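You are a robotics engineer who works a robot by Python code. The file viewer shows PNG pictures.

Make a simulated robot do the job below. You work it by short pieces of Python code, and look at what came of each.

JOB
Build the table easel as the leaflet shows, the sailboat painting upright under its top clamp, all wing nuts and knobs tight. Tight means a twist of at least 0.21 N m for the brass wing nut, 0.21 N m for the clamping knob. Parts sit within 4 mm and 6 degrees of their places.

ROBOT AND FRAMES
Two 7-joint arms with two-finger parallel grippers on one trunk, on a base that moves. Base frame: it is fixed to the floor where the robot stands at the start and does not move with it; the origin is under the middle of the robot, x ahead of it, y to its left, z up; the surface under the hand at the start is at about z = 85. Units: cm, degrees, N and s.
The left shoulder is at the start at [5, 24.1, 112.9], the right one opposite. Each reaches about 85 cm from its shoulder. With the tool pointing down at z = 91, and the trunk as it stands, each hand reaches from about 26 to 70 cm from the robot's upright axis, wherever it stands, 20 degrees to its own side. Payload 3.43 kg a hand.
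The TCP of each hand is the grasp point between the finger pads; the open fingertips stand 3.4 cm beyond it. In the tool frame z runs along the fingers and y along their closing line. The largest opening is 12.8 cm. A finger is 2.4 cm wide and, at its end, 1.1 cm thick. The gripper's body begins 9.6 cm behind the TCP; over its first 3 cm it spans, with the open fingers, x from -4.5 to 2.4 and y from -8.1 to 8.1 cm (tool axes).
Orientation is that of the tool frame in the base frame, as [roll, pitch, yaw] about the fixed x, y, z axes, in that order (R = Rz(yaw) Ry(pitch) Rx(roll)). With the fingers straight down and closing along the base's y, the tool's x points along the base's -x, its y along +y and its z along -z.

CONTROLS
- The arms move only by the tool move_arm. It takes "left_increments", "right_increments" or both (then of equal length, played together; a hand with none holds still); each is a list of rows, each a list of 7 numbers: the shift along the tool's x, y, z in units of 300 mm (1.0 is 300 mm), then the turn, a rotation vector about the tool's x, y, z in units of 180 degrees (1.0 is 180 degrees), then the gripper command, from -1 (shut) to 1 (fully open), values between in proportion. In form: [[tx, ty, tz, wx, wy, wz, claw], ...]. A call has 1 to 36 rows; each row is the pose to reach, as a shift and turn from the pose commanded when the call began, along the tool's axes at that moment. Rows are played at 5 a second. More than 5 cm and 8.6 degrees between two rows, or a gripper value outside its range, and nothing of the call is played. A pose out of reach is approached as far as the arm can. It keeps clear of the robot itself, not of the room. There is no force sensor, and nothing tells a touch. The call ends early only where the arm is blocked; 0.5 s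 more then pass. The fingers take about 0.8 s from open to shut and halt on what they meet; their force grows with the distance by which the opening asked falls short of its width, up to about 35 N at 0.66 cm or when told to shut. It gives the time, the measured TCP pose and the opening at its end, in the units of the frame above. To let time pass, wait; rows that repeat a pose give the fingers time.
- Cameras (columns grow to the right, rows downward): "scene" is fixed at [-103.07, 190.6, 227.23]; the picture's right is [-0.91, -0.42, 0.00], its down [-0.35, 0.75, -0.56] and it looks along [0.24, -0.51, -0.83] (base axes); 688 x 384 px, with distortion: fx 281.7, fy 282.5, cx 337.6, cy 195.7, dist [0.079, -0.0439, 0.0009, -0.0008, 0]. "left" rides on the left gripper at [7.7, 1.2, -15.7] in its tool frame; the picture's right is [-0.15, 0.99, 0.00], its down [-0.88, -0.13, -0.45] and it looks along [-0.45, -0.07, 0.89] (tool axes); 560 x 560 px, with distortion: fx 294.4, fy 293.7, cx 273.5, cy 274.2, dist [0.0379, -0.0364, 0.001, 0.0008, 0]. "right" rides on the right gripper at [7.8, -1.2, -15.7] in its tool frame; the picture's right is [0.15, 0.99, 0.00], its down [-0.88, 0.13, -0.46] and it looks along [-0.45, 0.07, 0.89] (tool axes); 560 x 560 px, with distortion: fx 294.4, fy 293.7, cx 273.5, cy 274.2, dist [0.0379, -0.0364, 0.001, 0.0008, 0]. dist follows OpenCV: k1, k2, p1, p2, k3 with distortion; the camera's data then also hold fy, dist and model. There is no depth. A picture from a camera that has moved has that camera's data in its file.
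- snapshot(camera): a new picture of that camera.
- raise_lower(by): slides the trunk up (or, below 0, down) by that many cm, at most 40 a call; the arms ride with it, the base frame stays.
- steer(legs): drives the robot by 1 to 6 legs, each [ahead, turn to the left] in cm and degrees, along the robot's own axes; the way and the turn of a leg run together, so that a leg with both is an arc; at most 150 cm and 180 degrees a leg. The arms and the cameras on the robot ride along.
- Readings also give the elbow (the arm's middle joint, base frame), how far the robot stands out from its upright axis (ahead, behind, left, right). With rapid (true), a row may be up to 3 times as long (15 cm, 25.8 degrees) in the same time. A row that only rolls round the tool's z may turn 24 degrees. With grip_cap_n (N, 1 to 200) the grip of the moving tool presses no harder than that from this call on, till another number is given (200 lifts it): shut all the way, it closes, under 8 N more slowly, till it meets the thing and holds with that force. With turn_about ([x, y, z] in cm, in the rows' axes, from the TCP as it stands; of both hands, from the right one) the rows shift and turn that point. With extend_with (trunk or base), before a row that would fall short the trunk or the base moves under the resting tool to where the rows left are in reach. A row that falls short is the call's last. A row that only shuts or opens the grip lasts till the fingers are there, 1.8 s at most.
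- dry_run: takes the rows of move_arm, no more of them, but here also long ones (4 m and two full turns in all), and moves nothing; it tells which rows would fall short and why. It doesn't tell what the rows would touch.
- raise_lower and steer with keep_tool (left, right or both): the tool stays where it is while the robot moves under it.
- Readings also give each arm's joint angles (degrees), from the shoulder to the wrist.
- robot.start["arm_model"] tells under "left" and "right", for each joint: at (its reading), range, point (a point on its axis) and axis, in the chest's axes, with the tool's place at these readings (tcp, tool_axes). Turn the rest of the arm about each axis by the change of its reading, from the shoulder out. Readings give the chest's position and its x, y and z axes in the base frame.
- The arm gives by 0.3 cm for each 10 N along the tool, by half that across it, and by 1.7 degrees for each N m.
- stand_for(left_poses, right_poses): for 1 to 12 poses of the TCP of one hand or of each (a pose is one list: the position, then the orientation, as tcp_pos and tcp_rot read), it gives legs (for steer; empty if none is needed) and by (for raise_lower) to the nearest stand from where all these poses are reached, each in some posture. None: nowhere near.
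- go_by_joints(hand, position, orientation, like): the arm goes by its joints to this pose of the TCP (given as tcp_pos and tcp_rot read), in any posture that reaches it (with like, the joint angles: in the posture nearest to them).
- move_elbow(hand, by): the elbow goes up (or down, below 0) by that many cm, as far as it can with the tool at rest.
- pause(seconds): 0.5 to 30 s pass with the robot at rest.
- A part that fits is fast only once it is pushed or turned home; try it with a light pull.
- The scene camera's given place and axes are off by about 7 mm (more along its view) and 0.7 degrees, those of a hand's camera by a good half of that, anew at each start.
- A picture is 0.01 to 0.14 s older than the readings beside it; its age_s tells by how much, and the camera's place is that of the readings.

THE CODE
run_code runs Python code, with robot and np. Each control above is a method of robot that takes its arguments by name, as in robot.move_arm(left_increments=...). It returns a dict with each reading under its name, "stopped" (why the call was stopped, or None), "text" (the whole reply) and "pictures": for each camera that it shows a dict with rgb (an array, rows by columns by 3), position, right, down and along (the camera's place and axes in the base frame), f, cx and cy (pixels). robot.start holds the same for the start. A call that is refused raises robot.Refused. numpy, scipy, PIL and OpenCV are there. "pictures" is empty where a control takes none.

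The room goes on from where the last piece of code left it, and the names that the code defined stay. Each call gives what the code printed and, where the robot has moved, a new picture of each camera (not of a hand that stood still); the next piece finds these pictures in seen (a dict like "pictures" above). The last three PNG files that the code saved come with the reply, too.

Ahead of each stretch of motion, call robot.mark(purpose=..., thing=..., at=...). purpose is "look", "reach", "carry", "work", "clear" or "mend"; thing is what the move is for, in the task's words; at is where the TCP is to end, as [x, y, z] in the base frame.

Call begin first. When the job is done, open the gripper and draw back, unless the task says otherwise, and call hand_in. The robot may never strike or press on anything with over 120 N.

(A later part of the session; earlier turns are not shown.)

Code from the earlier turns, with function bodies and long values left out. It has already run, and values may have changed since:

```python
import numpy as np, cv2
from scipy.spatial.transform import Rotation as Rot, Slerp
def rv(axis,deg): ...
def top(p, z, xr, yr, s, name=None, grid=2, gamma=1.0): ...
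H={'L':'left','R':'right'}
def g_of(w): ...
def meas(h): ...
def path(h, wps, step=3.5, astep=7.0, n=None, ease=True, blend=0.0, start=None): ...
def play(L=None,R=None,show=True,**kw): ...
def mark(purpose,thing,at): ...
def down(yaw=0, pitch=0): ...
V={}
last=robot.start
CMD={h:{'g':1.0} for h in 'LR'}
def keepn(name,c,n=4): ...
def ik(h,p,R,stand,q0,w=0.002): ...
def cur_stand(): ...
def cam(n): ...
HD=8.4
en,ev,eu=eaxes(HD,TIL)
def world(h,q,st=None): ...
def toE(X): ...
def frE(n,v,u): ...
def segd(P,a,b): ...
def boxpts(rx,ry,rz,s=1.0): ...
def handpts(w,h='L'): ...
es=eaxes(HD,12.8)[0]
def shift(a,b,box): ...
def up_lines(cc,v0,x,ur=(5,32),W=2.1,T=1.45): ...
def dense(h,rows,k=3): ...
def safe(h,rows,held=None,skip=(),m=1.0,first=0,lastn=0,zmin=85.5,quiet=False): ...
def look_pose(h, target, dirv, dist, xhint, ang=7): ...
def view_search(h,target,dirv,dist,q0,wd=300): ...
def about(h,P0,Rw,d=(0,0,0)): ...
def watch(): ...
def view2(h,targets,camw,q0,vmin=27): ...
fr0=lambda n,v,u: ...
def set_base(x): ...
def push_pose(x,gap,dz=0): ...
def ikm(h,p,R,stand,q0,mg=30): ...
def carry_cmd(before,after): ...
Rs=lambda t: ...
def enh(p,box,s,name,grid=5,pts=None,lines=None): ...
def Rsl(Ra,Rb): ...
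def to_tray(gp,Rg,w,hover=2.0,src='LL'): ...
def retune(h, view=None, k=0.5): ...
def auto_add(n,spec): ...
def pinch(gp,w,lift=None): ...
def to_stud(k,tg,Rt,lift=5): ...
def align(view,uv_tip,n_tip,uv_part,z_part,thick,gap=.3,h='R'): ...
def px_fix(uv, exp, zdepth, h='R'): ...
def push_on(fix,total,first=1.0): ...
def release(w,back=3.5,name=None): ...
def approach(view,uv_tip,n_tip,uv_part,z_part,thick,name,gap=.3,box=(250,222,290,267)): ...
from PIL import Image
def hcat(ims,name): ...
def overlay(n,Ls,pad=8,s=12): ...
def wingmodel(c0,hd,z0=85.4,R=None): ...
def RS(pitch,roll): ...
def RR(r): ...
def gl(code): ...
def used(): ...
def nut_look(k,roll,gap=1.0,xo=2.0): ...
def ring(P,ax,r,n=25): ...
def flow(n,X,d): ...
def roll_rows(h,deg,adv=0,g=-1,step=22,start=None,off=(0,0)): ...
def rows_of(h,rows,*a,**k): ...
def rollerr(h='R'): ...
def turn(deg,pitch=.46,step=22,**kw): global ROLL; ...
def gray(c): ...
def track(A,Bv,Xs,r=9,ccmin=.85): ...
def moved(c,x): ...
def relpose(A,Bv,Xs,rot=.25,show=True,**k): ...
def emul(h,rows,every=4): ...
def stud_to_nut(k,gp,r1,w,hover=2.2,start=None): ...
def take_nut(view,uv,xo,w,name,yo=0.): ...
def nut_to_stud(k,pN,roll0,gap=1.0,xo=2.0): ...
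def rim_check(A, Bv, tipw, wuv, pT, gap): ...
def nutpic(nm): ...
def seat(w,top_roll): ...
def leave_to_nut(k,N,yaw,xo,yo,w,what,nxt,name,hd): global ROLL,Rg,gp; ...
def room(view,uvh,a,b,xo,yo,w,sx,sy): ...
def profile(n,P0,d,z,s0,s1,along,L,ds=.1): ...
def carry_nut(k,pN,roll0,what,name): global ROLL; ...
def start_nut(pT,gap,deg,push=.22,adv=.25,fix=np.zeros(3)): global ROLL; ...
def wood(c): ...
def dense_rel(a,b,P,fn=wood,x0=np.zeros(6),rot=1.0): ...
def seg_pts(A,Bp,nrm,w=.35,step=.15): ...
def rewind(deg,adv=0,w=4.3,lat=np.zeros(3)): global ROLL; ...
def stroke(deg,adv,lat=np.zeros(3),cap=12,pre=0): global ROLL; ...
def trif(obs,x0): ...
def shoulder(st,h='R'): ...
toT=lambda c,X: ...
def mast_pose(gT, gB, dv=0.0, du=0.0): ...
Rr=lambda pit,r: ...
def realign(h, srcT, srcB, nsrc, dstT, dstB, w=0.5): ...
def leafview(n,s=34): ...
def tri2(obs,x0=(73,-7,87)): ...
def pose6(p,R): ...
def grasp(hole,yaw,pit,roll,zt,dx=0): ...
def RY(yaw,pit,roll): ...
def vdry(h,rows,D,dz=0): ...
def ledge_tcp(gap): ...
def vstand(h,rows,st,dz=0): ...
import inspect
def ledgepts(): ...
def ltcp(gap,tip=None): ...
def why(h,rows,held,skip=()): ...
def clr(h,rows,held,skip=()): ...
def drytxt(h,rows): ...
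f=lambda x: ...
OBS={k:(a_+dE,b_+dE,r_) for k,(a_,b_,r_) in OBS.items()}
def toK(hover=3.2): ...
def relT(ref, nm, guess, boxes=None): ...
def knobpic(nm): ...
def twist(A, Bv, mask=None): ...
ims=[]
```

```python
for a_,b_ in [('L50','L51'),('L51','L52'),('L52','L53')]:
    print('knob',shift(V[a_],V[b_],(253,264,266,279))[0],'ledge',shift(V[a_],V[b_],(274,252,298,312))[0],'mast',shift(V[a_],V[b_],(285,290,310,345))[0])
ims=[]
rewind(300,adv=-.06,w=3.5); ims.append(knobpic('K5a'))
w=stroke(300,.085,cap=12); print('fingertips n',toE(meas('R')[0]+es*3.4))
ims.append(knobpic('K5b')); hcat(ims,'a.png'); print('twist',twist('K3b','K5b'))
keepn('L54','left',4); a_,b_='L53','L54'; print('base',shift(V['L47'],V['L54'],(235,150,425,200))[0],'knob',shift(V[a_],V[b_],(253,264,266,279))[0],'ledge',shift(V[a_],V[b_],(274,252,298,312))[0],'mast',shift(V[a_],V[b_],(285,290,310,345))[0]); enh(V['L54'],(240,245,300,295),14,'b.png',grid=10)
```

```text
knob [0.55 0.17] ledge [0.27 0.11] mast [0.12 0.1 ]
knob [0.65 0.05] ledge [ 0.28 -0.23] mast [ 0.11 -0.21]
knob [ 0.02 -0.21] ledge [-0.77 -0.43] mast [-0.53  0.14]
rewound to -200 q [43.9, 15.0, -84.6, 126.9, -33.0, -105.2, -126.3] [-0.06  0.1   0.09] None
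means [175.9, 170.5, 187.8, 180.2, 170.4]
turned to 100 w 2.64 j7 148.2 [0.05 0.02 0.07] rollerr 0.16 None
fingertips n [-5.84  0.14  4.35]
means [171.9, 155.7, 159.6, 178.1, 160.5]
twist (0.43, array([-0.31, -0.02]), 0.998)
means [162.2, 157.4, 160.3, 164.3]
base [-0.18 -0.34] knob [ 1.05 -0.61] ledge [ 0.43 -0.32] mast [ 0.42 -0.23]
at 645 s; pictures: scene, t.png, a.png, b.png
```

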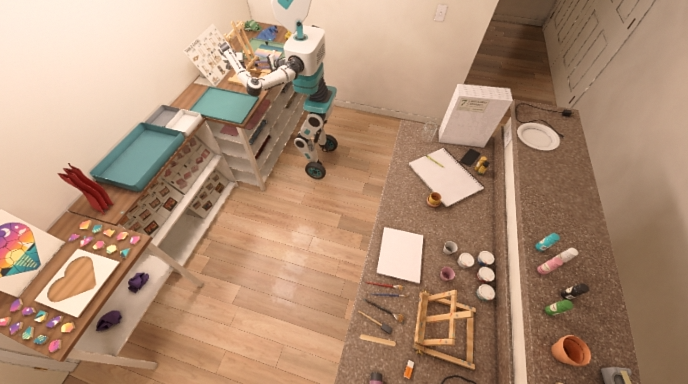

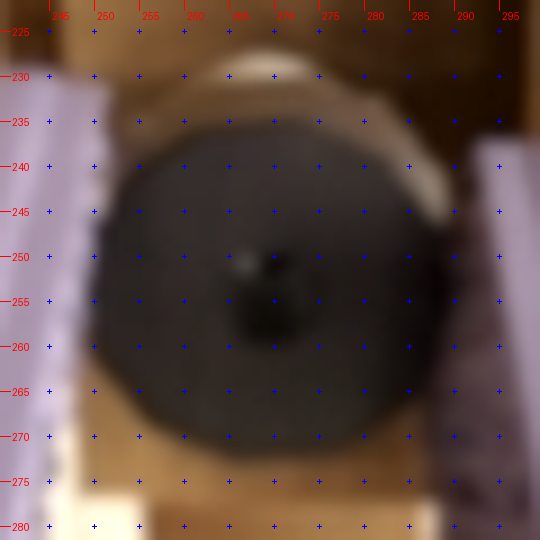

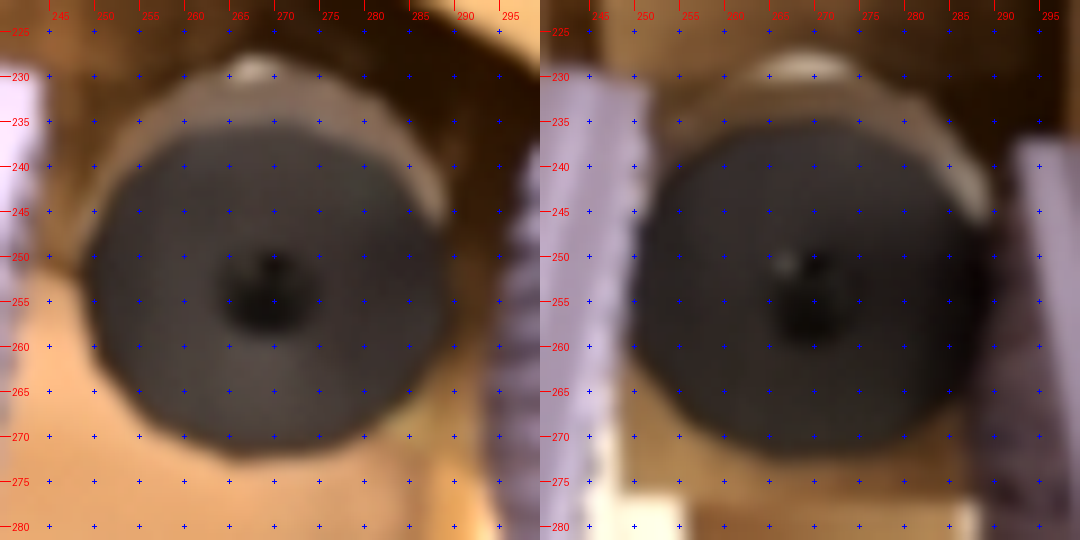

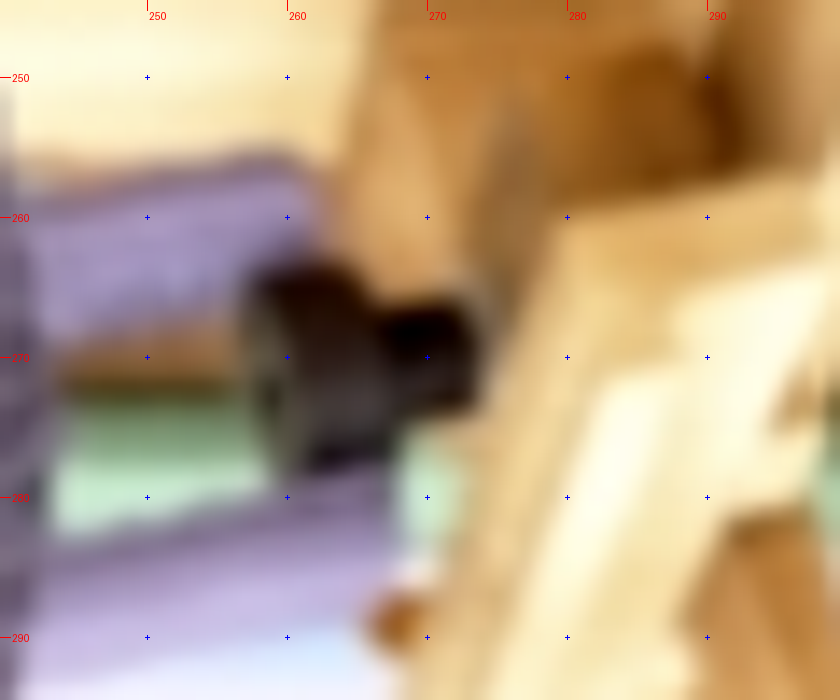

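```python
def twist2(A,Bv,box=(232,20,410,130),holes=((200,50,420,118),)):
    g=lambda n:cv2.GaussianBlur(V[n]['rgb'].astype(np.float32).mean(2),(0,0),1.0)
    out=[]
    for bx in [(300,28,412,68),(335,118,395,205),(330,252,385,272),(160,2,225,60),(2,160,45,300)]:
        try: out.append(shift(V[A],V[Bv],bx)[0])
        except: out.append(None)
    return out
print(twist2('K3b','K5b'),twist2('K4b','K5b'))
ims=[]
rewind(60,adv=0,w=3.3)
w=stroke(60,.01,cap=14); print('fingertips n',toE(meas('R')[0]+es*3.4))
ims.append(knobpic('K6b')); hcat(ims,'a.png'); print('twist',twist('K3b','K6b'),twist2('K3b','K6b'))
keepn('L55','left',4); a_,b_='L54','L55'; print('base',shift(V['L47'],V['L55'],(235,150,425,200))[0],'knob',shift(V[a_],V[b_],(253,264,266,279))[0],'ledge',shift(V[a_],V[b_],(274,252,298,312))[0],'mast',shift(V[a_],V[b_],(285,290,310,345))[0])
Image.fromarray(V['K6b']['rgb']).save('b.png')
```

```text
[array([ 0.96, -0.1 ], dtype=float32), array([-0.08,  0.01], dtype=float32), array([-1.9 ,  0.19], dtype=float32), array([ 1.36, -1.1 ], dtype=float32), array([ 0.51, -1.82], dtype=float32)] [array([ 1.29, -0.01], dtype=float32), array([-0.28,  0.23], dtype=float32), array([-1.55,  0.14], dtype=float32), array([ 1.57, -2.46], dtype=float32), array([-1.33, -2.73], dtype=float32)]
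rewound to 40 q [25.7, 11.0, -70.5, 126.6, -44.2, -93.3, 98.7] [0.08 0.13 0.02] None
turned to 100 w 2.62 j7 147.6 [ 0.15 -0.02  0.08] rollerr -0.30 None
fingertips n [-5.73  0.11  4.37]
means [167.2, 172.5, 164.8, 157.1, 166.3]
twist (0.35, array([-0.28,  0.7 ]), 0.999) [array([-0.27,  1.99], dtype=float32), array([-0.66,  1.53], dtype=float32), array([-0.89,  0.93], dtype=float32), array([0.63, 0.54], dtype=float32), array([ 0.12, -0.87], dtype=float32)]
means [162.2, 164.4, 173.8, 146.1]
base [-0.16 -0.02] knob [-0.09  0.23] ledge [-0.11  0.21] mast [-0.23  0.1 ]
at 649 s; pictures: scene, t.png, a.png, b.png
```

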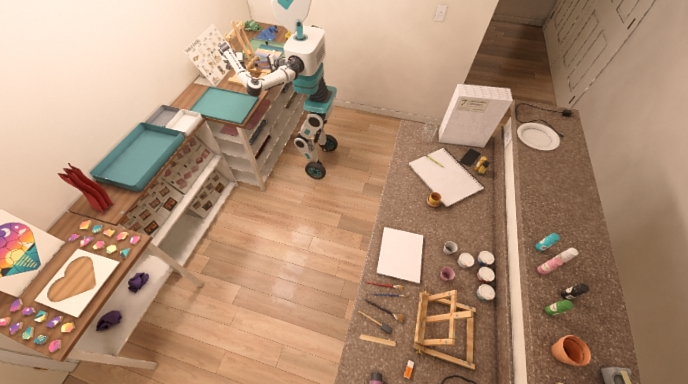

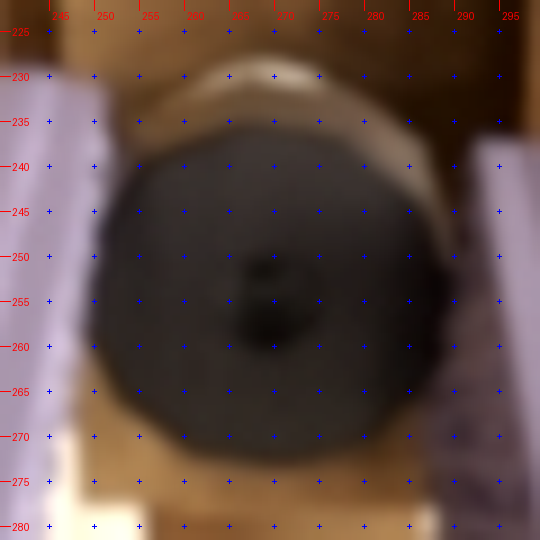

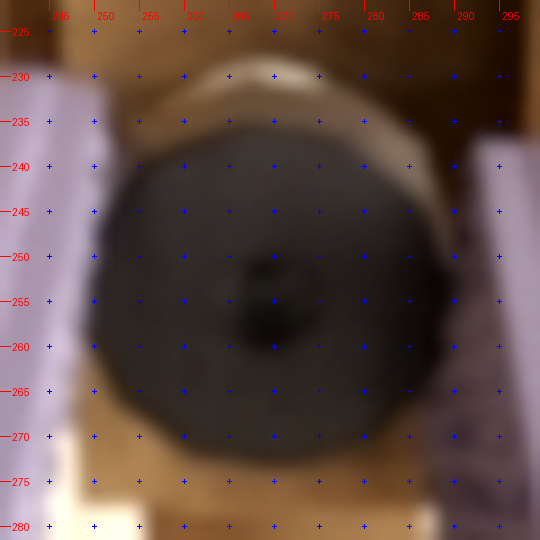

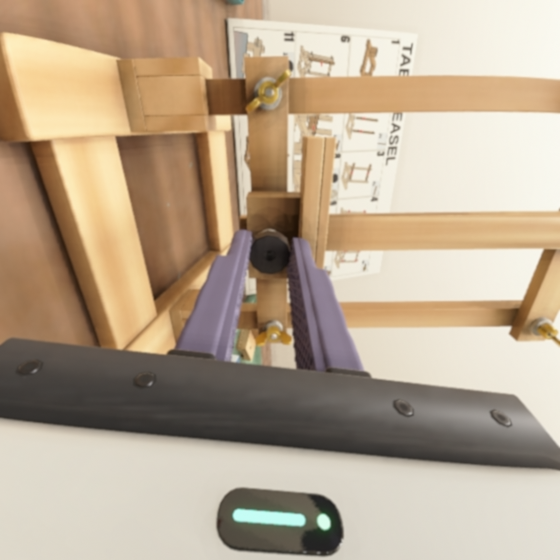

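```python
ims=[]
rewind(30,adv=-.05,w=3.3); ims.append(knobpic('K7o'))
w=stroke(15,0,cap=25); ims.append(knobpic('K7a'))
if rollerr()>-1.0:
    w=turn(15,pitch=.1); ims.append(knobpic('K7b')); print('twist',twist('K3b','K7b'),twist2('K3b','K7b'))
hcat(ims,'a.png')
keepn('L56','left',4); a_,b_='L55','L56'; print('base',shift(V['L47'],V['L56'],(235,150,425,200))[0],'knob',shift(V[a_],V[b_],(253,264,266,279))[0],'ledge',shift(V[a_],V[b_],(274,252,298,312))[0],'mast',shift(V[a_],V[b_],(285,290,310,345))[0])
```

```text
rewound to 70 q [18.4, 8.6, -65.0, 127.2, -47.6, -87.3, 123.3] [-0.03 -0.16  0.08] None
means [141.6, 162.4, 146.0, 149.2, 151.0]
turned to 85 w 2.62 j7 135.7 [-0.04 -0.1   0.09] rollerr -0.02 None
means [163.8, 158.4, 166.8, 168.6, 162.3]
roll 100 w 2.54 rollerr -0.62 j7 148 err [-0.03 -0.11  0.1 ] None
means [170.0, 171.7, 170.1, 172.2, 171.2]
twist (0.62, array([-0.49,  0.28]), 0.998) [array([1.12, 0.81], dtype=float32), array([-0.1 ,  0.68], dtype=float32), array([-1.05,  0.13], dtype=float32), array([2.57, 0.37], dtype=float32), array([ 1.34, -1.94], dtype=float32)]
means [165.3, 160.3, 160.8, 161.9]
base [-0.07 -0.05] knob [-0.04 -0.17] ledge [0.01 0.02] mast [0.08 0.02]
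at 654 s; pictures: scene, t.png, a.png
```

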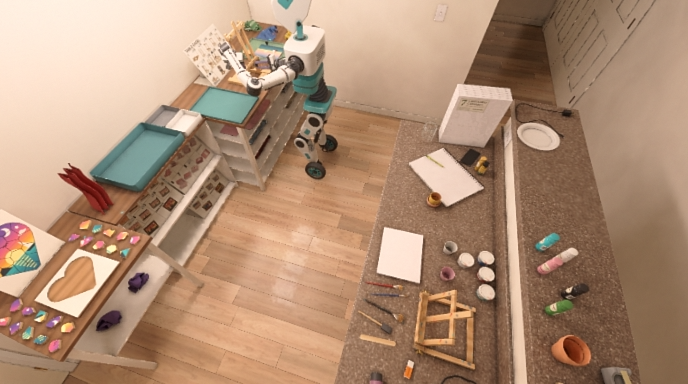

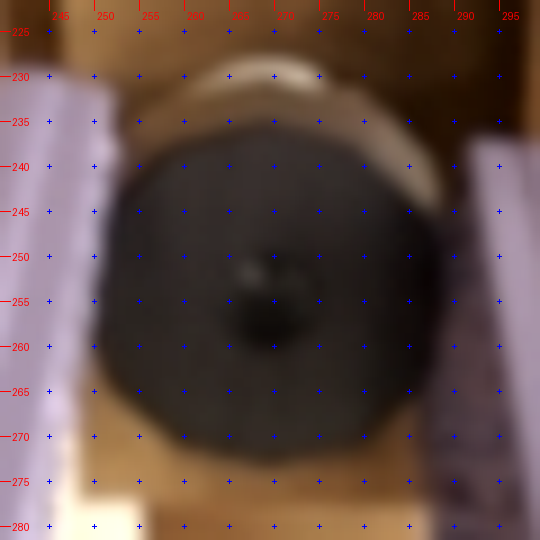

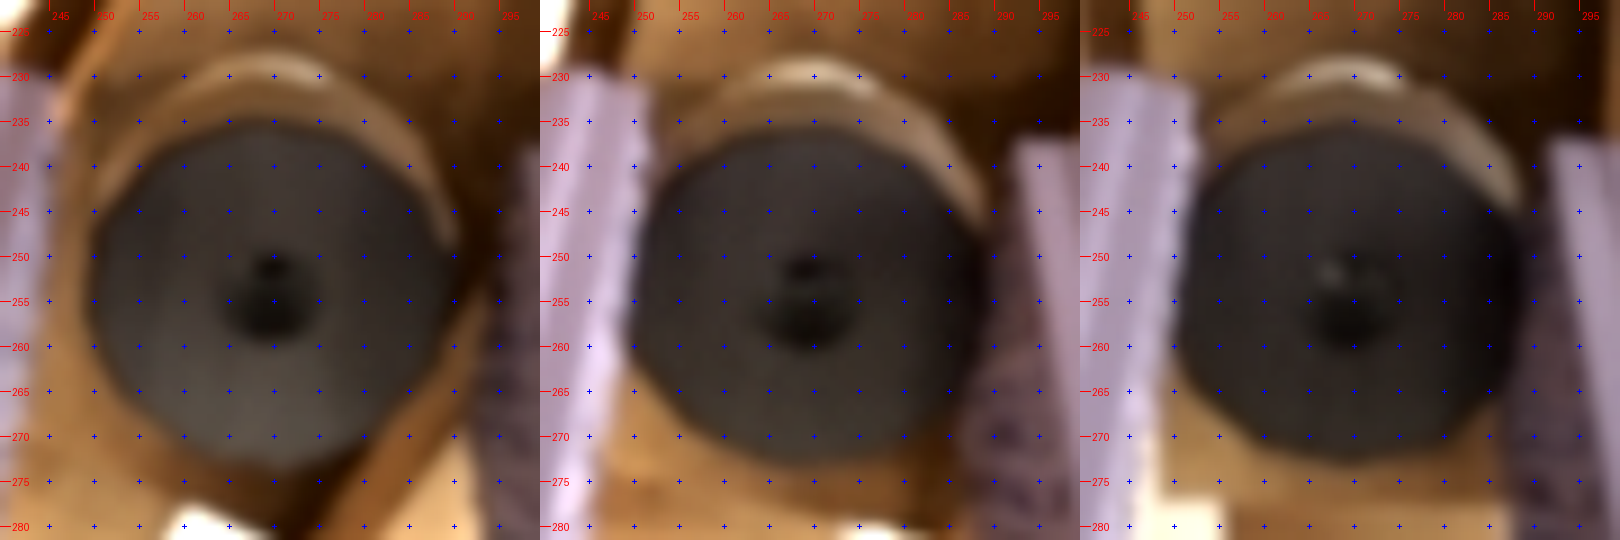

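```python
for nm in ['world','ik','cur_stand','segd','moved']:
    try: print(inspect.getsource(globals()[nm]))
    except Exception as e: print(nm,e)
top(cam('R101'),86.8,(34,72),(-30,-6),30,'a.png',grid=2)
top(cam('R95'),86.8,(50,86),(-26,10),28,'b.png',grid=2)
```

```text
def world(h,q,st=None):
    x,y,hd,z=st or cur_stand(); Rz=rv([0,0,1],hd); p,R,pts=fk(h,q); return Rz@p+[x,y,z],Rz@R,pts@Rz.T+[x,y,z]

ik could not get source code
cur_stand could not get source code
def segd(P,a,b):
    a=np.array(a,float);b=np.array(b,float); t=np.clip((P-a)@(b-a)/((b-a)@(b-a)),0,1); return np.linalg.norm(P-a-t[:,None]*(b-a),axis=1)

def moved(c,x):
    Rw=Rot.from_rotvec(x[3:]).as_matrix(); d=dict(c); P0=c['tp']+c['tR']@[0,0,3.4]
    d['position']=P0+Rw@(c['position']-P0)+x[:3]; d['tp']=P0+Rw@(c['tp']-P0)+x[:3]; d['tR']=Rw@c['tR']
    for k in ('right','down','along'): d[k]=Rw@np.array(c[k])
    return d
at 654 s; pictures: a.png, b.png
```

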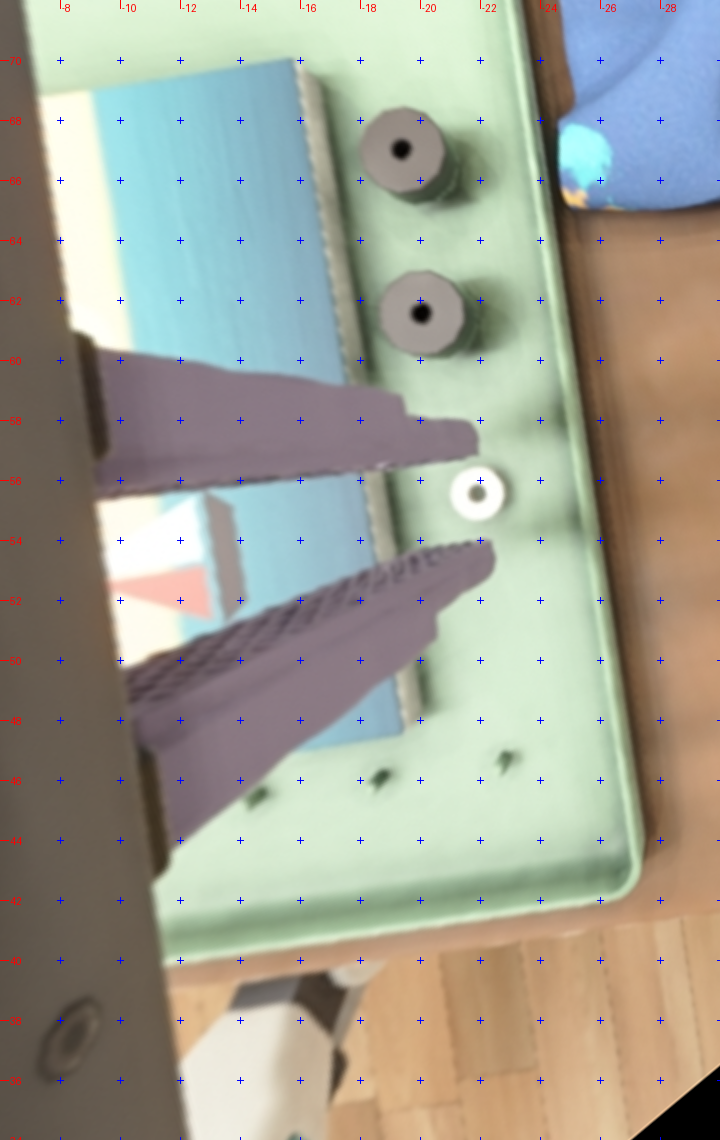

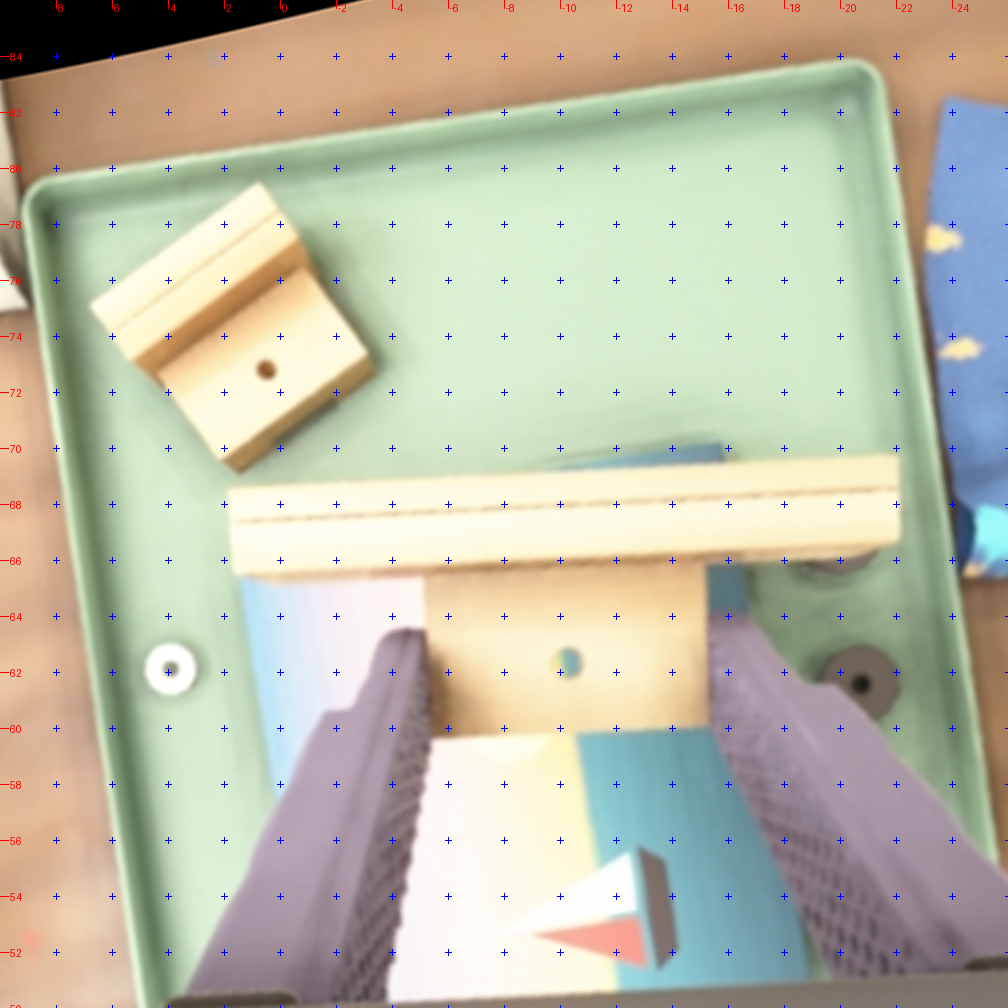

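```python
qL=np.array(last['left_joint angles']); p,R,pts=world('L',qL); print(p.round(1),pts.round(1)); print(cur_stand())
pBL=np.array([47.6,-19.45,85.4]); pa=np.array([np.cos(np.radians(9.1)),np.sin(np.radians(9.1)),0]); pb=np.array([-pa[1],pa[0],0]); ez=np.array([0,0,1.]); PM=np.array([pa,pb,ez])
toP=lambda X:(np.array(X)-pBL)@PM.T
frP=lambda a,b,z:pBL+pa*a+pb*b+ez*z
print(toP([44.68,-1.94,86.8]),toP([70.1,-15.8,86.8]),toP([39.8,-11.4,86.8]),toP([42,-26,86.8]),toP([46.1,-18.7,86.5]),toP([62.08,4.22,85.8]),toP([50,4.7,86.8]))
def fing(w,s): return np.vstack([boxpts((-1.2,1.2),(s*w/2,s*(w/2+1.1)),(0,3.4),.2),boxpts((-1.2,1.2),(s*w/2,s*(w/2+1.8)),(-4,0),.4)])
def edgepose(side,a0,tilt,pit,dyaw,flip,w,gap=0,zlow=.17):
    # pose with the lower finger beside the painting's long edge (side +1: sky edge, -1: sea edge)
    R=rv([0,0,1],9.1+dyaw)@rv([1,0,0],-side*tilt)@down(0,pit)@rv([0,0,1],flip)
    Rp=PM@R; F=[fing(w,s)@Rp.T for s in (1,-1)]; lo=int(F[1][:,2].min()<F[0][:,2].min()); Fl,Fu=F[lo],F[1-lo]
    dz=zlow-Fl[:,2].min(); Z=Fl[:,2]+dz; m=Z<=1.4; j=np.argmin(side*Fl[m][:,1]); cp=Fl[m][j]
    off=np.array([a0-cp[0],(17.75 if side>0 else 0)+side*gap-cp[1],dz])
    return pBL+off@PM,R,cp[2]+dz,Fu[:,2].min()+dz-1.4
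def armpts(h,q,st=None):
    p,R,pts=world(h,q,st); S_,E_,W_=pts[1],pts[3],pts[5]; t=np.linspace(0,1,12)[:,None]
    return np.vstack([S_+(E_-S_)*t,E_+(W_-E_)*t,W_+(p-R[:,2]*17-W_)*t[::2]])
def obsd(W): return min((segd(W,a,b).min()-r,k) for k,(a,b,r) in OBS.items())
OBS['knob']=(frE(-6.2,0,4.25),frE(-5,0,4.25),1.5)
out=[]
for tilt in (18,25,35):
  for pit in (20,30,40,50):
    for dyaw in (0,-15,-30):
      for flip in (0,180):
        p,R,cz,uc=edgepose(1,4,tilt,pit,dyaw,flip,6)
        q,e=ik('L',p,R,cur_stand(),np.array([70,20,-60,50,60,-60,0 if flip==0 else 150.]))
        if e<.05 and .3<cz<1.1 and uc>.5:
            d1=obsd(p+handpts(6,'L')@R.T); d2=obsd(armpts('L',q))
            print(tilt,pit,dyaw,flip,'contact %.2f upper %.1f'%(cz,uc),'hand %.1f %s'%d1,'arm %.1f'%(d2[0]-4.5),q.round(0))
```

```text
[ 36.8  51.1 112.1] [[ -1.3  39.8 117. ]
 [ -2.2  46.2 117. ]
 [ -0.3  55.2 118. ]
 [  6.   75.9 121. ]
 [ 14.7  73.1 124.6]
 [ 31.4  63.5 131.4]
 [ 32.6  60.7 126.9]]
(-3.78, 21.59, 8.1, 117.03)
[-0.11 17.75  1.4 ] [22.79  0.05  1.4 ] [-6.43  9.18  1.4 ] [-6.57 -5.58  1.4 ] [-1.36  0.98  1.1 ] [18.04 21.08  0.4 ] [ 6.19 23.47  1.4 ]
35 20 0 0 contact 0.80 upper 2.8 hand 3.3 nRL arm 8.3 [ 65. -23. -72.  57.  43. -61.  83.]
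35 30 0 0 contact 0.80 upper 2.8 hand 5.5 nRL arm 10.5 [ 62. -23. -77.  63.  27. -63.  96.]
35 30 -15 0 contact 0.80 upper 2.8 hand 2.6 nRL arm 7.5 [ 54. -22. -63.  64.  31. -61.  67.]
35 40 -15 0 contact 0.80 upper 2.8 hand 4.4 nRL arm 9.4 [ 45. -22. -64.  71.  12. -61.  74.]
35 50 -15 0 contact 0.80 upper 2.8 hand 6.0 railR arm 10.6 [ 38. -23. -66.  74.  -7. -60.  81.]
35 50 -30 0 contact 0.80 upper 2.8 hand 3.0 nRL arm 7.7 [ 39. -17. -61.  77.  12. -52.  59.]
at 654 s; pictures: none, as the robot has not moved
```

```python
DR=12.5; slope=5.3
Rs_=rv(pb,slope)   # near end up
far0=frP(22.8-DR,0,0)
def slabpt(a,b,z): return far0+Rs_@(pa*(a-22.8)+pb*b+ez*z)
print(slabpt(0,17.75,.7))
def pinchpose(ang=35,bite=4.2,bedge=16.2,camup=True):
    sa,sb,sn=Rs_@pa,pb,Rs_@ez; z=sa*np.cos(np.radians(ang))-sb*np.sin(np.radians(ang)); x=sa*np.sin(np.radians(ang))+sb*np.cos(np.radians(ang))
    if not camup: x=-x
    R=np.array([x,np.cross(z,x),z]).T; return slabpt(0,bedge,.7)+z*(bite-3.4),R
def placepose(pp,Rp,du=0,dn=0):
    # hand pose that stands the painting on the ledge
    M=np.array([-ev,eu,-en]).T@np.array([Rs_@pa,pb,Rs_@ez]); o=frE(-2.6+dn,11.4,7.5+du); return o+M@(pp-slabpt(0,0,0)),M@Rp
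rng={h:np.array(robot.start['arm_model'][H[h]]['range']) for h in 'LR'}
def best_ik(h,p,R,st,n=14,seed=0):
    rs=np.random.RandomState(seed); b=None
    for i in range(n):
        q0=rng[h].mean(1)+(rs.rand(7)-.5)*(rng[h][:,1]-rng[h][:,0])*.7
        q,e=ik(h,p,R,st,q0)
        if e<.05:
            m=np.minimum(q-rng[h][:,0],rng[h][:,1]-q).min()
            if b is None or m>b[0]: b=(m,q)
    return b
pS,RSt,_,_=edgepose(1,3.5,30,35,0,0,6); pQ,RQ,cz,uc=edgepose(-1,3.5,18,15,0,0,7); print(pS,pQ,cz,uc)
for cu in (True,False):
    pp,Rp=pinchpose(camup=cu); print(cu,pp,placepose(pp,Rp)[0])
    r=robot.stand_for(left_poses=[list(p)+list(Rot.from_matrix(R).as_euler('xyz',degrees=True)) for p,R in [(pS,RSt),(pS-pa*DR+ez*2,RSt),(pp,Rp),(pp-Rp[:,2]*6,Rp),placepose(pp,Rp)]],right_poses=[list(p)+list(Rot.from_matrix(R).as_euler('xyz',degrees=True)) for p,R in [(pQ,RQ),(pQ-pa*DR+ez*2,RQ)]])
    print(r['text'] if isinstance(r,dict) else r)
import time; t0=time.time()
for hd,bk in [(8,0),(-5,0),(-5,4),(-15,0),(-15,4),(-15,8),(-25,4)]:
    st=(-3.78-bk,21.59-bk*.14,hd,117.0); o=[]
    for nm,h,(p,R) in [('stop',"L",(pS,RSt)),('stopE','L',(pS-pa*DR+ez*2,RSt)),('pinU','L',pinchpose()),('pinD','L',pinchpose(camup=False)),('plU','L',placepose(*pinchpose())),('plD','L',placepose(*pinchpose(camup=False))),('R','R',(pQ,RQ))]:
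        b=best_ik(h,p,R,st,n=6); o.append('%s %s'%(nm,'--' if b is None else '%.0f'%b[0]))
    print(hd,bk,o,round(time.time()-t0))
```

```text
[32.61 -3.87 88.2 ]
[47.43 -2.37 90.63] [ 50.98 -16.66  90.41] 0.509918693812442 1.2730376544370738
True [33.57 -5.76 88.14] [ 48.67  38.33 115.56]
legs: None
by: None
False [33.57 -5.76 88.14] [ 48.67  38.33 115.56]
legs: None
by: None
8 0 ['stop --', 'stopE --', 'pinU 1', 'pinD 1', 'plU 35', 'plD 36', 'R 42'] 3
-5 0 ['stop 12', 'stopE 5', 'pinU 9', 'pinD 6', 'plU 36', 'plD 37', 'R 39'] 6
-5 4 ['stop 12', 'stopE 8', 'pinU 10', 'pinD 8', 'plU 32', 'plD 34', 'R 38'] 9
-15 0 ['stop 25', 'stopE 14', 'pinU 15', 'pinD 12', 'plU 34', 'plD 32', 'R 38'] 12
-15 4 ['stop 26', 'stopE 19', 'pinU 17', 'pinD 16', 'plU 31', 'plD 33', 'R 33'] 16
-15 8 ['stop 27', 'stopE 22', 'pinU 18', 'pinD 19', 'plU 28', 'plD 29', 'R --'] 20
-25 4 ['stop 35', 'stopE 23', 'pinU 24', 'pinD 22', 'plU 40', 'plD 32', 'R --'] 23
at 654 s; pictures: scene
```

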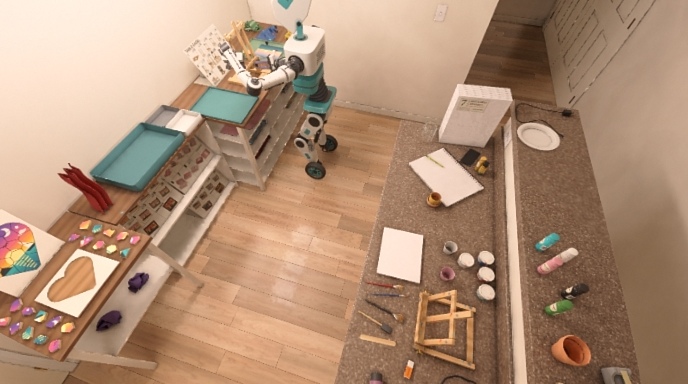

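```python
P6=lambda p,R:[float(v) for v in list(p)+list(Rot.from_matrix(R).as_euler('xyz',degrees=True))]
def sf(Lp=None,Rp_=None):
    kw={}
    if Lp: kw['left_poses']=[P6(*x) for x in Lp]
    if Rp_: kw['right_poses']=[P6(*x) for x in Rp_]
    r=robot.stand_for(**kw); return r['text'].replace('\n',' ')
print('stop',sf([(pS,RSt)]))
print('stop+end',sf([(pS,RSt),(pS-pa*DR+ez*2,RSt)],[(pQ,RQ),(pQ-pa*DR+ez*2,RQ)]))
for ang in (20,35,50):
  for cu in (True,False):
    pp,Rp=pinchpose(ang=ang,camup=cu)
    print(ang,cu,'pinch',sf([(pp,Rp),(pp-Rp[:,2]*6,Rp)]),'| place',sf([placepose(pp,Rp)]),'| both',sf([(pp,Rp),(pp-Rp[:,2]*6,Rp),placepose(pp,Rp)]))
print({k:v for k,v in last.items() if k not in('pictures','text')})
```

```text
stop legs: [[0.0, -90.0], [7.5, 0.0], [0.0, 90.0]] by: -10.0
stop+end legs: [[0.0, -90.0], [15.0, 0.0], [0.0, 90.0]] by: -10.0
20 True pinch legs: [[0.0, 56.3], [-27.04, 0.0], [0.0, -56.3]] by: 0.0 | place legs: [[7.5, 0.0]] by: 0.0 | both legs: [[0.0, 45.0], [-10.61, 0.0], [0.0, -75.0]] by: 0.0
20 False pinch legs: [[0.0, 56.3], [-27.04, 0.0], [0.0, -56.3]] by: 0.0 | place legs: [[7.5, 0.0]] by: 0.0 | both legs: [[0.0, 45.0], [-10.61, 0.0], [0.0, -75.0]] by: 0.0
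35 True pinch legs: [[0.0, 45.0], [-10.61, 0.0], [0.0, -60.0]] by: 0.0 | place legs: [[7.5, 0.0]] by: 0.0 | both legs: [[-7.5, 0.0], [0.0, -30.0]] by: 0.0
35 False pinch legs: [[0.0, 45.0], [-10.61, 0.0], [0.0, -60.0]] by: 0.0 | place legs: [[7.5, 0.0]] by: 0.0 | both legs: [[-7.5, 0.0], [0.0, -30.0]] by: 0.0
50 True pinch legs: [[0.0, 45.0], [-10.61, 0.0], [0.0, -45.0]] by: 0.0 | place legs: [[7.5, 0.0]] by: 0.0 | both legs: [[0.0, -30.0]] by: 0.0
50 False pinch legs: [[0.0, 63.4], [-16.77, 0.0], [0.0, -63.4]] by: 0.0 | place legs: [[7.5, 0.0]] by: 0.0 | both legs: [[0.0, -30.0]] by: 0.0
{'stopped': None, 'clock': 654.1, 'left_tcp_pos': [36.81, 51.1, 111.88], 'left_tcp_rot': [-179.7, 35.0, 114.3], 'left_gripper_width': 4.15, 'left_joint angles': [106.8, 69.1, -83.8, 104.7, 122.1, -80.6, -34.1], 'left_elbow': [5.77, 75.84, 121.12], 'right_tcp_pos': [40.61, 26.21, 98.43], 'right_tcp_rot': [103.1, -9.1, 96.6], 'right_gripper_width': 2.54, 'right_joint angles': [13.0, 5.4, -61.1, 126.9, -50.3, -83.0, 148.5], 'right_elbow': [12.55, -1.76, 87.13], "right joints allow a turn about the tool's z of": [0.0, -360.0], 'trunk travel left (down, up)': [-34.1, 6.0], 'robot x, y, heading': [-4.0, 21.82, 8.1], 'stands out': [49.6, 28.0, 58.7, 32.6], 'chest position': [-3.78, 21.59, 117.03], 'chest axes': [[0.9899, 0.1415, 0.0], [-0.1415, 0.9899, 0.0], [0.0, 0.0, 1.0]]}
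at 654 s; pictures: scene
```

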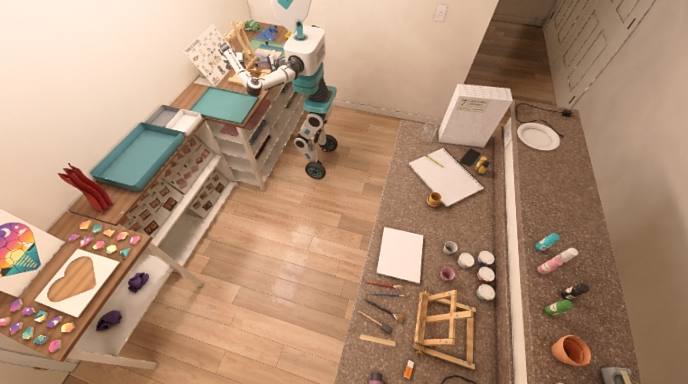

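```python
def vboth(Lr,Rr,st,dz=0,nnow=1):
    x0,y0,h0,z0=cur_stand(); Rz=rv([0,0,1],h0-st[2])
    tr=lambda rows:[(p,R,g) if i<nnow else (Rz@(p-[st[0],st[1],dz])+[x0,y0,0],Rz@R,g) for i,(p,R,g) in enumerate(rows)]
    t=robot.dry_run(left_increments=rows_of('L',tr(Lr)),right_increments=rows_of('R',tr(Rr)))['text']
    return 'ok' if 'every row is in reach' in t else t
def arcstand(d,th):
    x0,y0,h0,z0=cur_stand(); m=np.radians(h0+th/2); k=np.sinc(th/360); return (x0+d*k*np.cos(m),y0+d*k*np.sin(m),h0+th)
pp,Rp=pinchpose(camup=False); pl,Rl=placepose(pp,Rp)
RL0=CMD['L']['R']; Rmid=Rsl(Rp,Rl)
def seqs():
    g=0.
    Lr=[(np.array([30,42,110.]),Rsl(RL0,RSt)(.4),g),(np.array([36,12,101.]),RSt,g),(pS+ez*4,RSt,g),(pS,RSt,g),(pS+ez*2,RSt,g),(pS-pa*DR+ez*2,RSt,g),
        (pp-Rp[:,2]*6+ez*4,Rsl(RSt,Rp)(.5),g),(pp-Rp[:,2]*5.5,Rp,g),(pp,Rp,g),(pp+ez*8,Rp,g),(np.array([31,8,106.]),Rmid(.45),g),(np.array([36,28,114.]),Rmid(.9),g),(pl-en*6+eu*2,Rl,g),(pl+eu*2,Rl,g),(pl,Rl,g)]
    pw=np.array([40,-28,106.])
    Rr=[(np.array([38,5,103.]),RS(55,55),g),(np.array([46,-14,99.]),RQ,g),(pQ+ez*4,RQ,g),(pQ,RQ,g),(pQ+ez*2,RQ,g),(pQ-pa*DR+ez*2,RQ,g)]+[(pw,RQ,g)]*9
    return Lr,Rr
Lr,Rr=seqs(); import re
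def short(t): return t if t=='ok' else ' | '.join(m[:120] for m in re.findall(r'(?:left|right) hand would fall short: ([^;]*;[^;]*)',t))
for d,th,dz in [(0,-15,0),(-4,-15,0),(0,-23,0),(-4,-23,0),(-7,-23,0),(-4,-30,0),(-7,-30,0),(-4,-23,-6),(-7,-23,-6),(-7,-15,-6)]:
    print(d,th,dz,short(vboth(Lr,Rr,arcstand(d,th),dz)))
```

```text
0 -15 0 row 3, 7, 8, 9, 12 (row 3: the arm would meet the other arm; short by 16.0 cm and 0.0 degrees | row 1, 2, 3 (row 1: joint 4 at its end (1 is at the shoulder); short by 14.3 cm and 32.0 degrees
-4 -15 0 row 9, 10 (row 9: the arm would meet the robot's body; short by 5.6 cm and 1.0 degrees | row 1, 2, 3 (row 1: joint 4 at its end (1 is at the shoulder); short by 14.3 cm and 32.0 degrees
0 -23 0 row 2, 7, 8, 9, 11, 12, 13, 14, 15 (row 2: joint 4 at its end (1 is at the shoulder); short by 13.1 cm and 52.0 degrees | row 1, 2 (row 1: joint 4 at its end (1 is at the shoulder); short by 14.3 cm and 32.0 degrees
-4 -23 0 row 9, 12 (row 9: the arm would meet the robot's body; short by 4.6 cm and 1.0 degrees | row 1, 2 (row 1: joint 4 at its end (1 is at the shoulder); short by 14.3 cm and 32.0 degrees
-7 -23 0 row 9 (row 9: the arm would meet the robot's body; short by 2.9 cm and 0.0 degrees | row 1, 2, 3, 4, 5 (row 1: joint 4 at its end (1 is at the shoulder); short by 14.3 cm and 32.0 degrees
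-4 -30 0 row 2, 9, 11, 12, 13, 14, 15 (row 2: joint 4 at its end (1 is at the shoulder); short by 10.0 cm and 53.0 degrees | row 1, 2, 3, 4, 5 (row 1: joint 4 at its end (1 is at the shoulder); short by 14.3 cm and 32.0 degrees
-7 -30 0 row 12 (row 12: joint 4 at its end (1 is at the shoulder); short by 20.1 cm and 47.0 degrees | row 1, 2, 3, 4, 5, 6, 7, 8, 9, 10, 11, 12, 13, 14, 15 (row 1: joint 4 at its end (1 is at the shoulder); short by 14.3 c
-4 -23 -6 row 11, 12 (row 11: joint 4 at its end (1 is at the shoulder); short by 0.7 cm and 2.0 degrees | row 1, 2 (row 1: joint 4 at its end (1 is at the shoulder); short by 14.3 cm and 32.0 degrees
-7 -23 -6 row 1, 2, 3, 4, 5 (row 1: joint 4 at its end (1 is at the shoulder); short by 14.3 cm and 32.0 degrees
-7 -15 -6 row 1, 2 (row 1: joint 4 at its end (1 is at the shoulder); short by 14.3 cm and 32.0 degrees
at 654 s; pictures: scene
```

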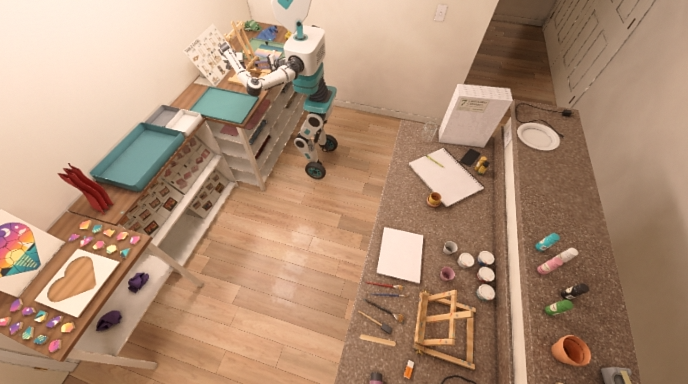

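```python
pR0=CMD['R']['p'].copy(); RR0=CMD['R']['R'].copy()
def seqs2():
    g=0.
    Lr=[(CMD['L']['p'],RL0,g)]*2+[(np.array([35,44,111.]),Rsl(RL0,RSt)(.3),g),(np.array([36,12,101.]),RSt,g),(pS+ez*4,RSt,g),(pS,RSt,g),(pS+ez*2,RSt,g),(pS-pa*DR+ez*2,RSt,g),
        (pp-Rp[:,2]*6+ez*4,Rsl(RSt,Rp)(.5),g),(pp-Rp[:,2]*5.5,Rp,g),(pp,Rp,g),(pp+ez*8,Rp,g),(np.array([32,7,105.]),Rmid(.4),g),(np.array([38,27,113.]),Rmid(.85),g),(pl-en*6+eu*2,Rl,g),(pl+eu*2,Rl,g),(pl,Rl,g)]
    pw=np.array([36,-34,103.])
    Rr=[(pR0-es*3,RR0,g),(np.array([41,14,101.]),RY(HD-12,68,65),g),(np.array([49,0,103.]),RY(HD-15,48,20),g),(np.array([46,-14,99.]),RQ,g),(pQ+ez*4,RQ,g),(pQ,RQ,g),(pQ+ez*2,RQ,g),(pQ-pa*DR+ez*2,RQ,g)]+[(pw,RQ,g)]*9
    return Lr,Rr
Lr,Rr=seqs2()
for d,th,dz in [(-7,-15,-6),(-6,-15,-6),(-8,-15,-6),(-7,-13,-6),(-7,-17,-6),(-7,-15,-8),(-6,-15,-8),(-8,-15,-8),(-7,-18,-8),(-7,-12,-8),(-7,-15,-10),(-5,-15,-10)]:
    print(d,th,dz,short(vboth(Lr,Rr,arcstand(d,th),dz,nnow=3)))
from scipy.spatial import cKDTree
print('hand-hand',cKDTree(pS+handpts(6,'L')@RSt.T).query(pQ+handpts(7,'R')@RQ.T)[0].min())
```

```text
-7 -15 -6 row 3 (row 3: joint 4 at its end (1 is at the shoulder); short by 14.3 cm and 42.0 degrees
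-6 -15 -6 row 3 (row 3: joint 4 at its end (1 is at the shoulder); short by 14.3 cm and 42.0 degrees
-8 -15 -6 row 3 (row 3: joint 4 at its end (1 is at the shoulder); short by 14.3 cm and 42.0 degrees
-7 -13 -6 row 12 (row 12: the arm would meet the robot's body; short by 0.4 cm and 0.0 degrees | row 3 (row 3: joint 4 at its end (1 is at the shoulder); short by 14.3 cm and 42.0 degrees
-7 -17 -6 row 3 (row 3: joint 4 at its end (1 is at the shoulder); short by 14.3 cm and 42.0 degrees
-7 -15 -8 row 12 (row 12: the arm would meet the robot's body; short by 0.5 cm and 0.0 degrees | row 3 (row 3: joint 4 at its end (1 is at the shoulder); short by 14.3 cm and 42.0 degrees
-6 -15 -8 row 12 (row 12: the arm would meet the robot's body; short by 0.7 cm and 0.0 degrees | row 3 (row 3: joint 4 at its end (1 is at the shoulder); short by 14.3 cm and 42.0 degrees
-8 -15 -8 row 12 (row 12: the arm would meet the robot's body; short by 0.4 cm and 0.0 degrees | row 3 (row 3: joint 4 at its end (1 is at the shoulder); short by 14.3 cm and 42.0 degrees
-7 -18 -8 row 3 (row 3: joint 4 at its end (1 is at the shoulder); short by 14.3 cm and 42.0 degrees
-7 -12 -8 row 12 (row 12: the arm would meet the robot's body; short by 3.4 cm and 0.0 degrees | row 3 (row 3: joint 4 at its end (1 is at the shoulder); short by 14.3 cm and 42.0 degrees
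-7 -15 -10 row 3 (row 3: joint 4 at its end (1 is at the shoulder); short by 14.3 cm and 42.0 degrees
-5 -15 -10 row 12 (row 12: the arm would meet the robot's body; short by 3.5 cm and 0.0 degrees | row 3 (row 3: joint 4 at its end (1 is at the shoulder); short by 14.3 cm and 42.0 degrees
hand-hand 3.8275509418674285
at 654 s; pictures: scene
```

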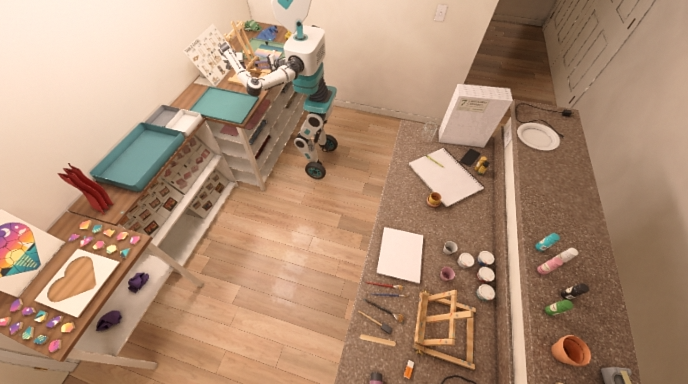

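```python
st=arcstand(-8,-17); x0,y0,h0,z0=cur_stand(); Rz_=rv([0,0,1],st[2]-h0); print(st)
ride=lambda p,R,dz=-6:(Rz_@(p-[x0,y0,0])+[st[0],st[1],dz],Rz_@R)
pr1,Rr1=ride(pR0-es*3,RR0); pl1,Rl1=ride(CMD['L']['p'],RL0); print(pr1,pl1)
g6=g_of(6); g7=g_of(7); g35=g_of(3.4)
def toEdges(pr1,Rr1,pl1,Rl1,hv=3.0,n=26):
    Ra=Rsl(Rr1,RQ); La=Rsl(Rl1,RSt)
    Rr=path('R',[(np.array([41,3,99.]),Ra(.3),g7),(np.array([49,-11,99.]),Ra(.7),g7),(pQ+ez*hv-pb*.6,RQ,g7)],blend=3,start=(pr1,Rr1,g35),n=n)
    Lr=path('L',[(np.array([35,26,106.]),La(.25),g6),(np.array([38,10,101.]),La(.7),g6),(pS+ez*hv+pb*.3,RSt,g6)],blend=3,start=(pl1,Rl1,g_of(4.15)),n=n)
    return Lr,Rr
Lr,Rr=toEdges(pr1,Rr1,pl1,Rl1); print(len(Lr),len(Rr))
tail=seqs2(); L2=[(CMD['L']['p'],RL0,0)]+Lr[1::2]+tail[0][5:]; R2=[(pR0-es*3,RR0,0)]+Rr[1::2]+tail[1][5:]
print(len(L2),len(R2),short(vboth(L2,R2,st,-6,nnow=1)))
def clr2(h,rows,held=None):
    return min(obsd(p+(handpts((g+1)*6.4,h) if held is None else np.vstack([handpts((g+1)*6.4,h),held]))@R.T) for p,R,g in rows)
print(clr2('L',Lr),clr2('R',Rr),[round(cKDTree(a[0]+handpts(6,'L')@a[1].T).query(b[0]+handpts(7,'R')@b[1].T)[0].min(),1) for a,b in zip(Lr,Rr)])
```

```text
(np.float64(-11.750493223536717), np.float64(21.645645443936864), -8.9)
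[29.18 13.6  92.99] [ 35.69  38.   106.07]
26 26
26 26 ok
(np.float64(4.084443817190271), 'knob') (np.float64(4.673236874686248), 'railR') [np.float64(17.3), np.float64(16.3), np.float64(15.2), np.float64(14.2), np.float64(13.7), np.float64(13.3), np.float64(12.9), np.float64(12.8), np.float64(12.6), np.float64(12.7), np.float64(12.8), np.float64(13.2), np.float64(13.6), np.float64(13.5), np.float64(13.0), np.float64(12.4), np.float64(11.7), np.float64(10.9), np.float64(10.0), np.float64(9.1), np.float64(8.2), np.float64(7.2), np.float64(6.4), np.float64(5.7), np.float64(5.1), np.float64(4.7)]
at 654 s; pictures: scene
```

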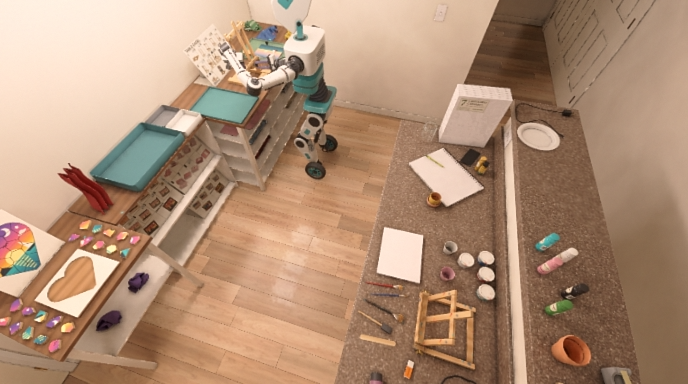

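```python
p1=CMD['R']['p'].copy(); R1=CMD['R']['R'].copy()
mark('clear','clamping knob for the ledge',list(p1-es*3))
play(R=[(p1,R1,g35)]*2+path('R',[(p1-es*3,R1,g35)],start=(p1,R1,g35),n=3),show=False,grip_cap_n=200)
keepn('R118','right',4); keepn('L57','left',4); print('base',shift(V['L47'],V['L57'],(235,150,425,200))[0])
Image.fromarray(V['R118']['rgb']).crop((180,50,400,350)).resize((880,1200),Image.BICUBIC).rotate(-90+8.5,Image.BICUBIC,expand=True).save('a.png')
```

```text
means [175.2, 158.8, 161.2, 164.3]
means [161.6, 155.8, 159.9, 159.3]
base [-0.06 -0.07]
at 657 s; pictures: scene, right, a.png
```

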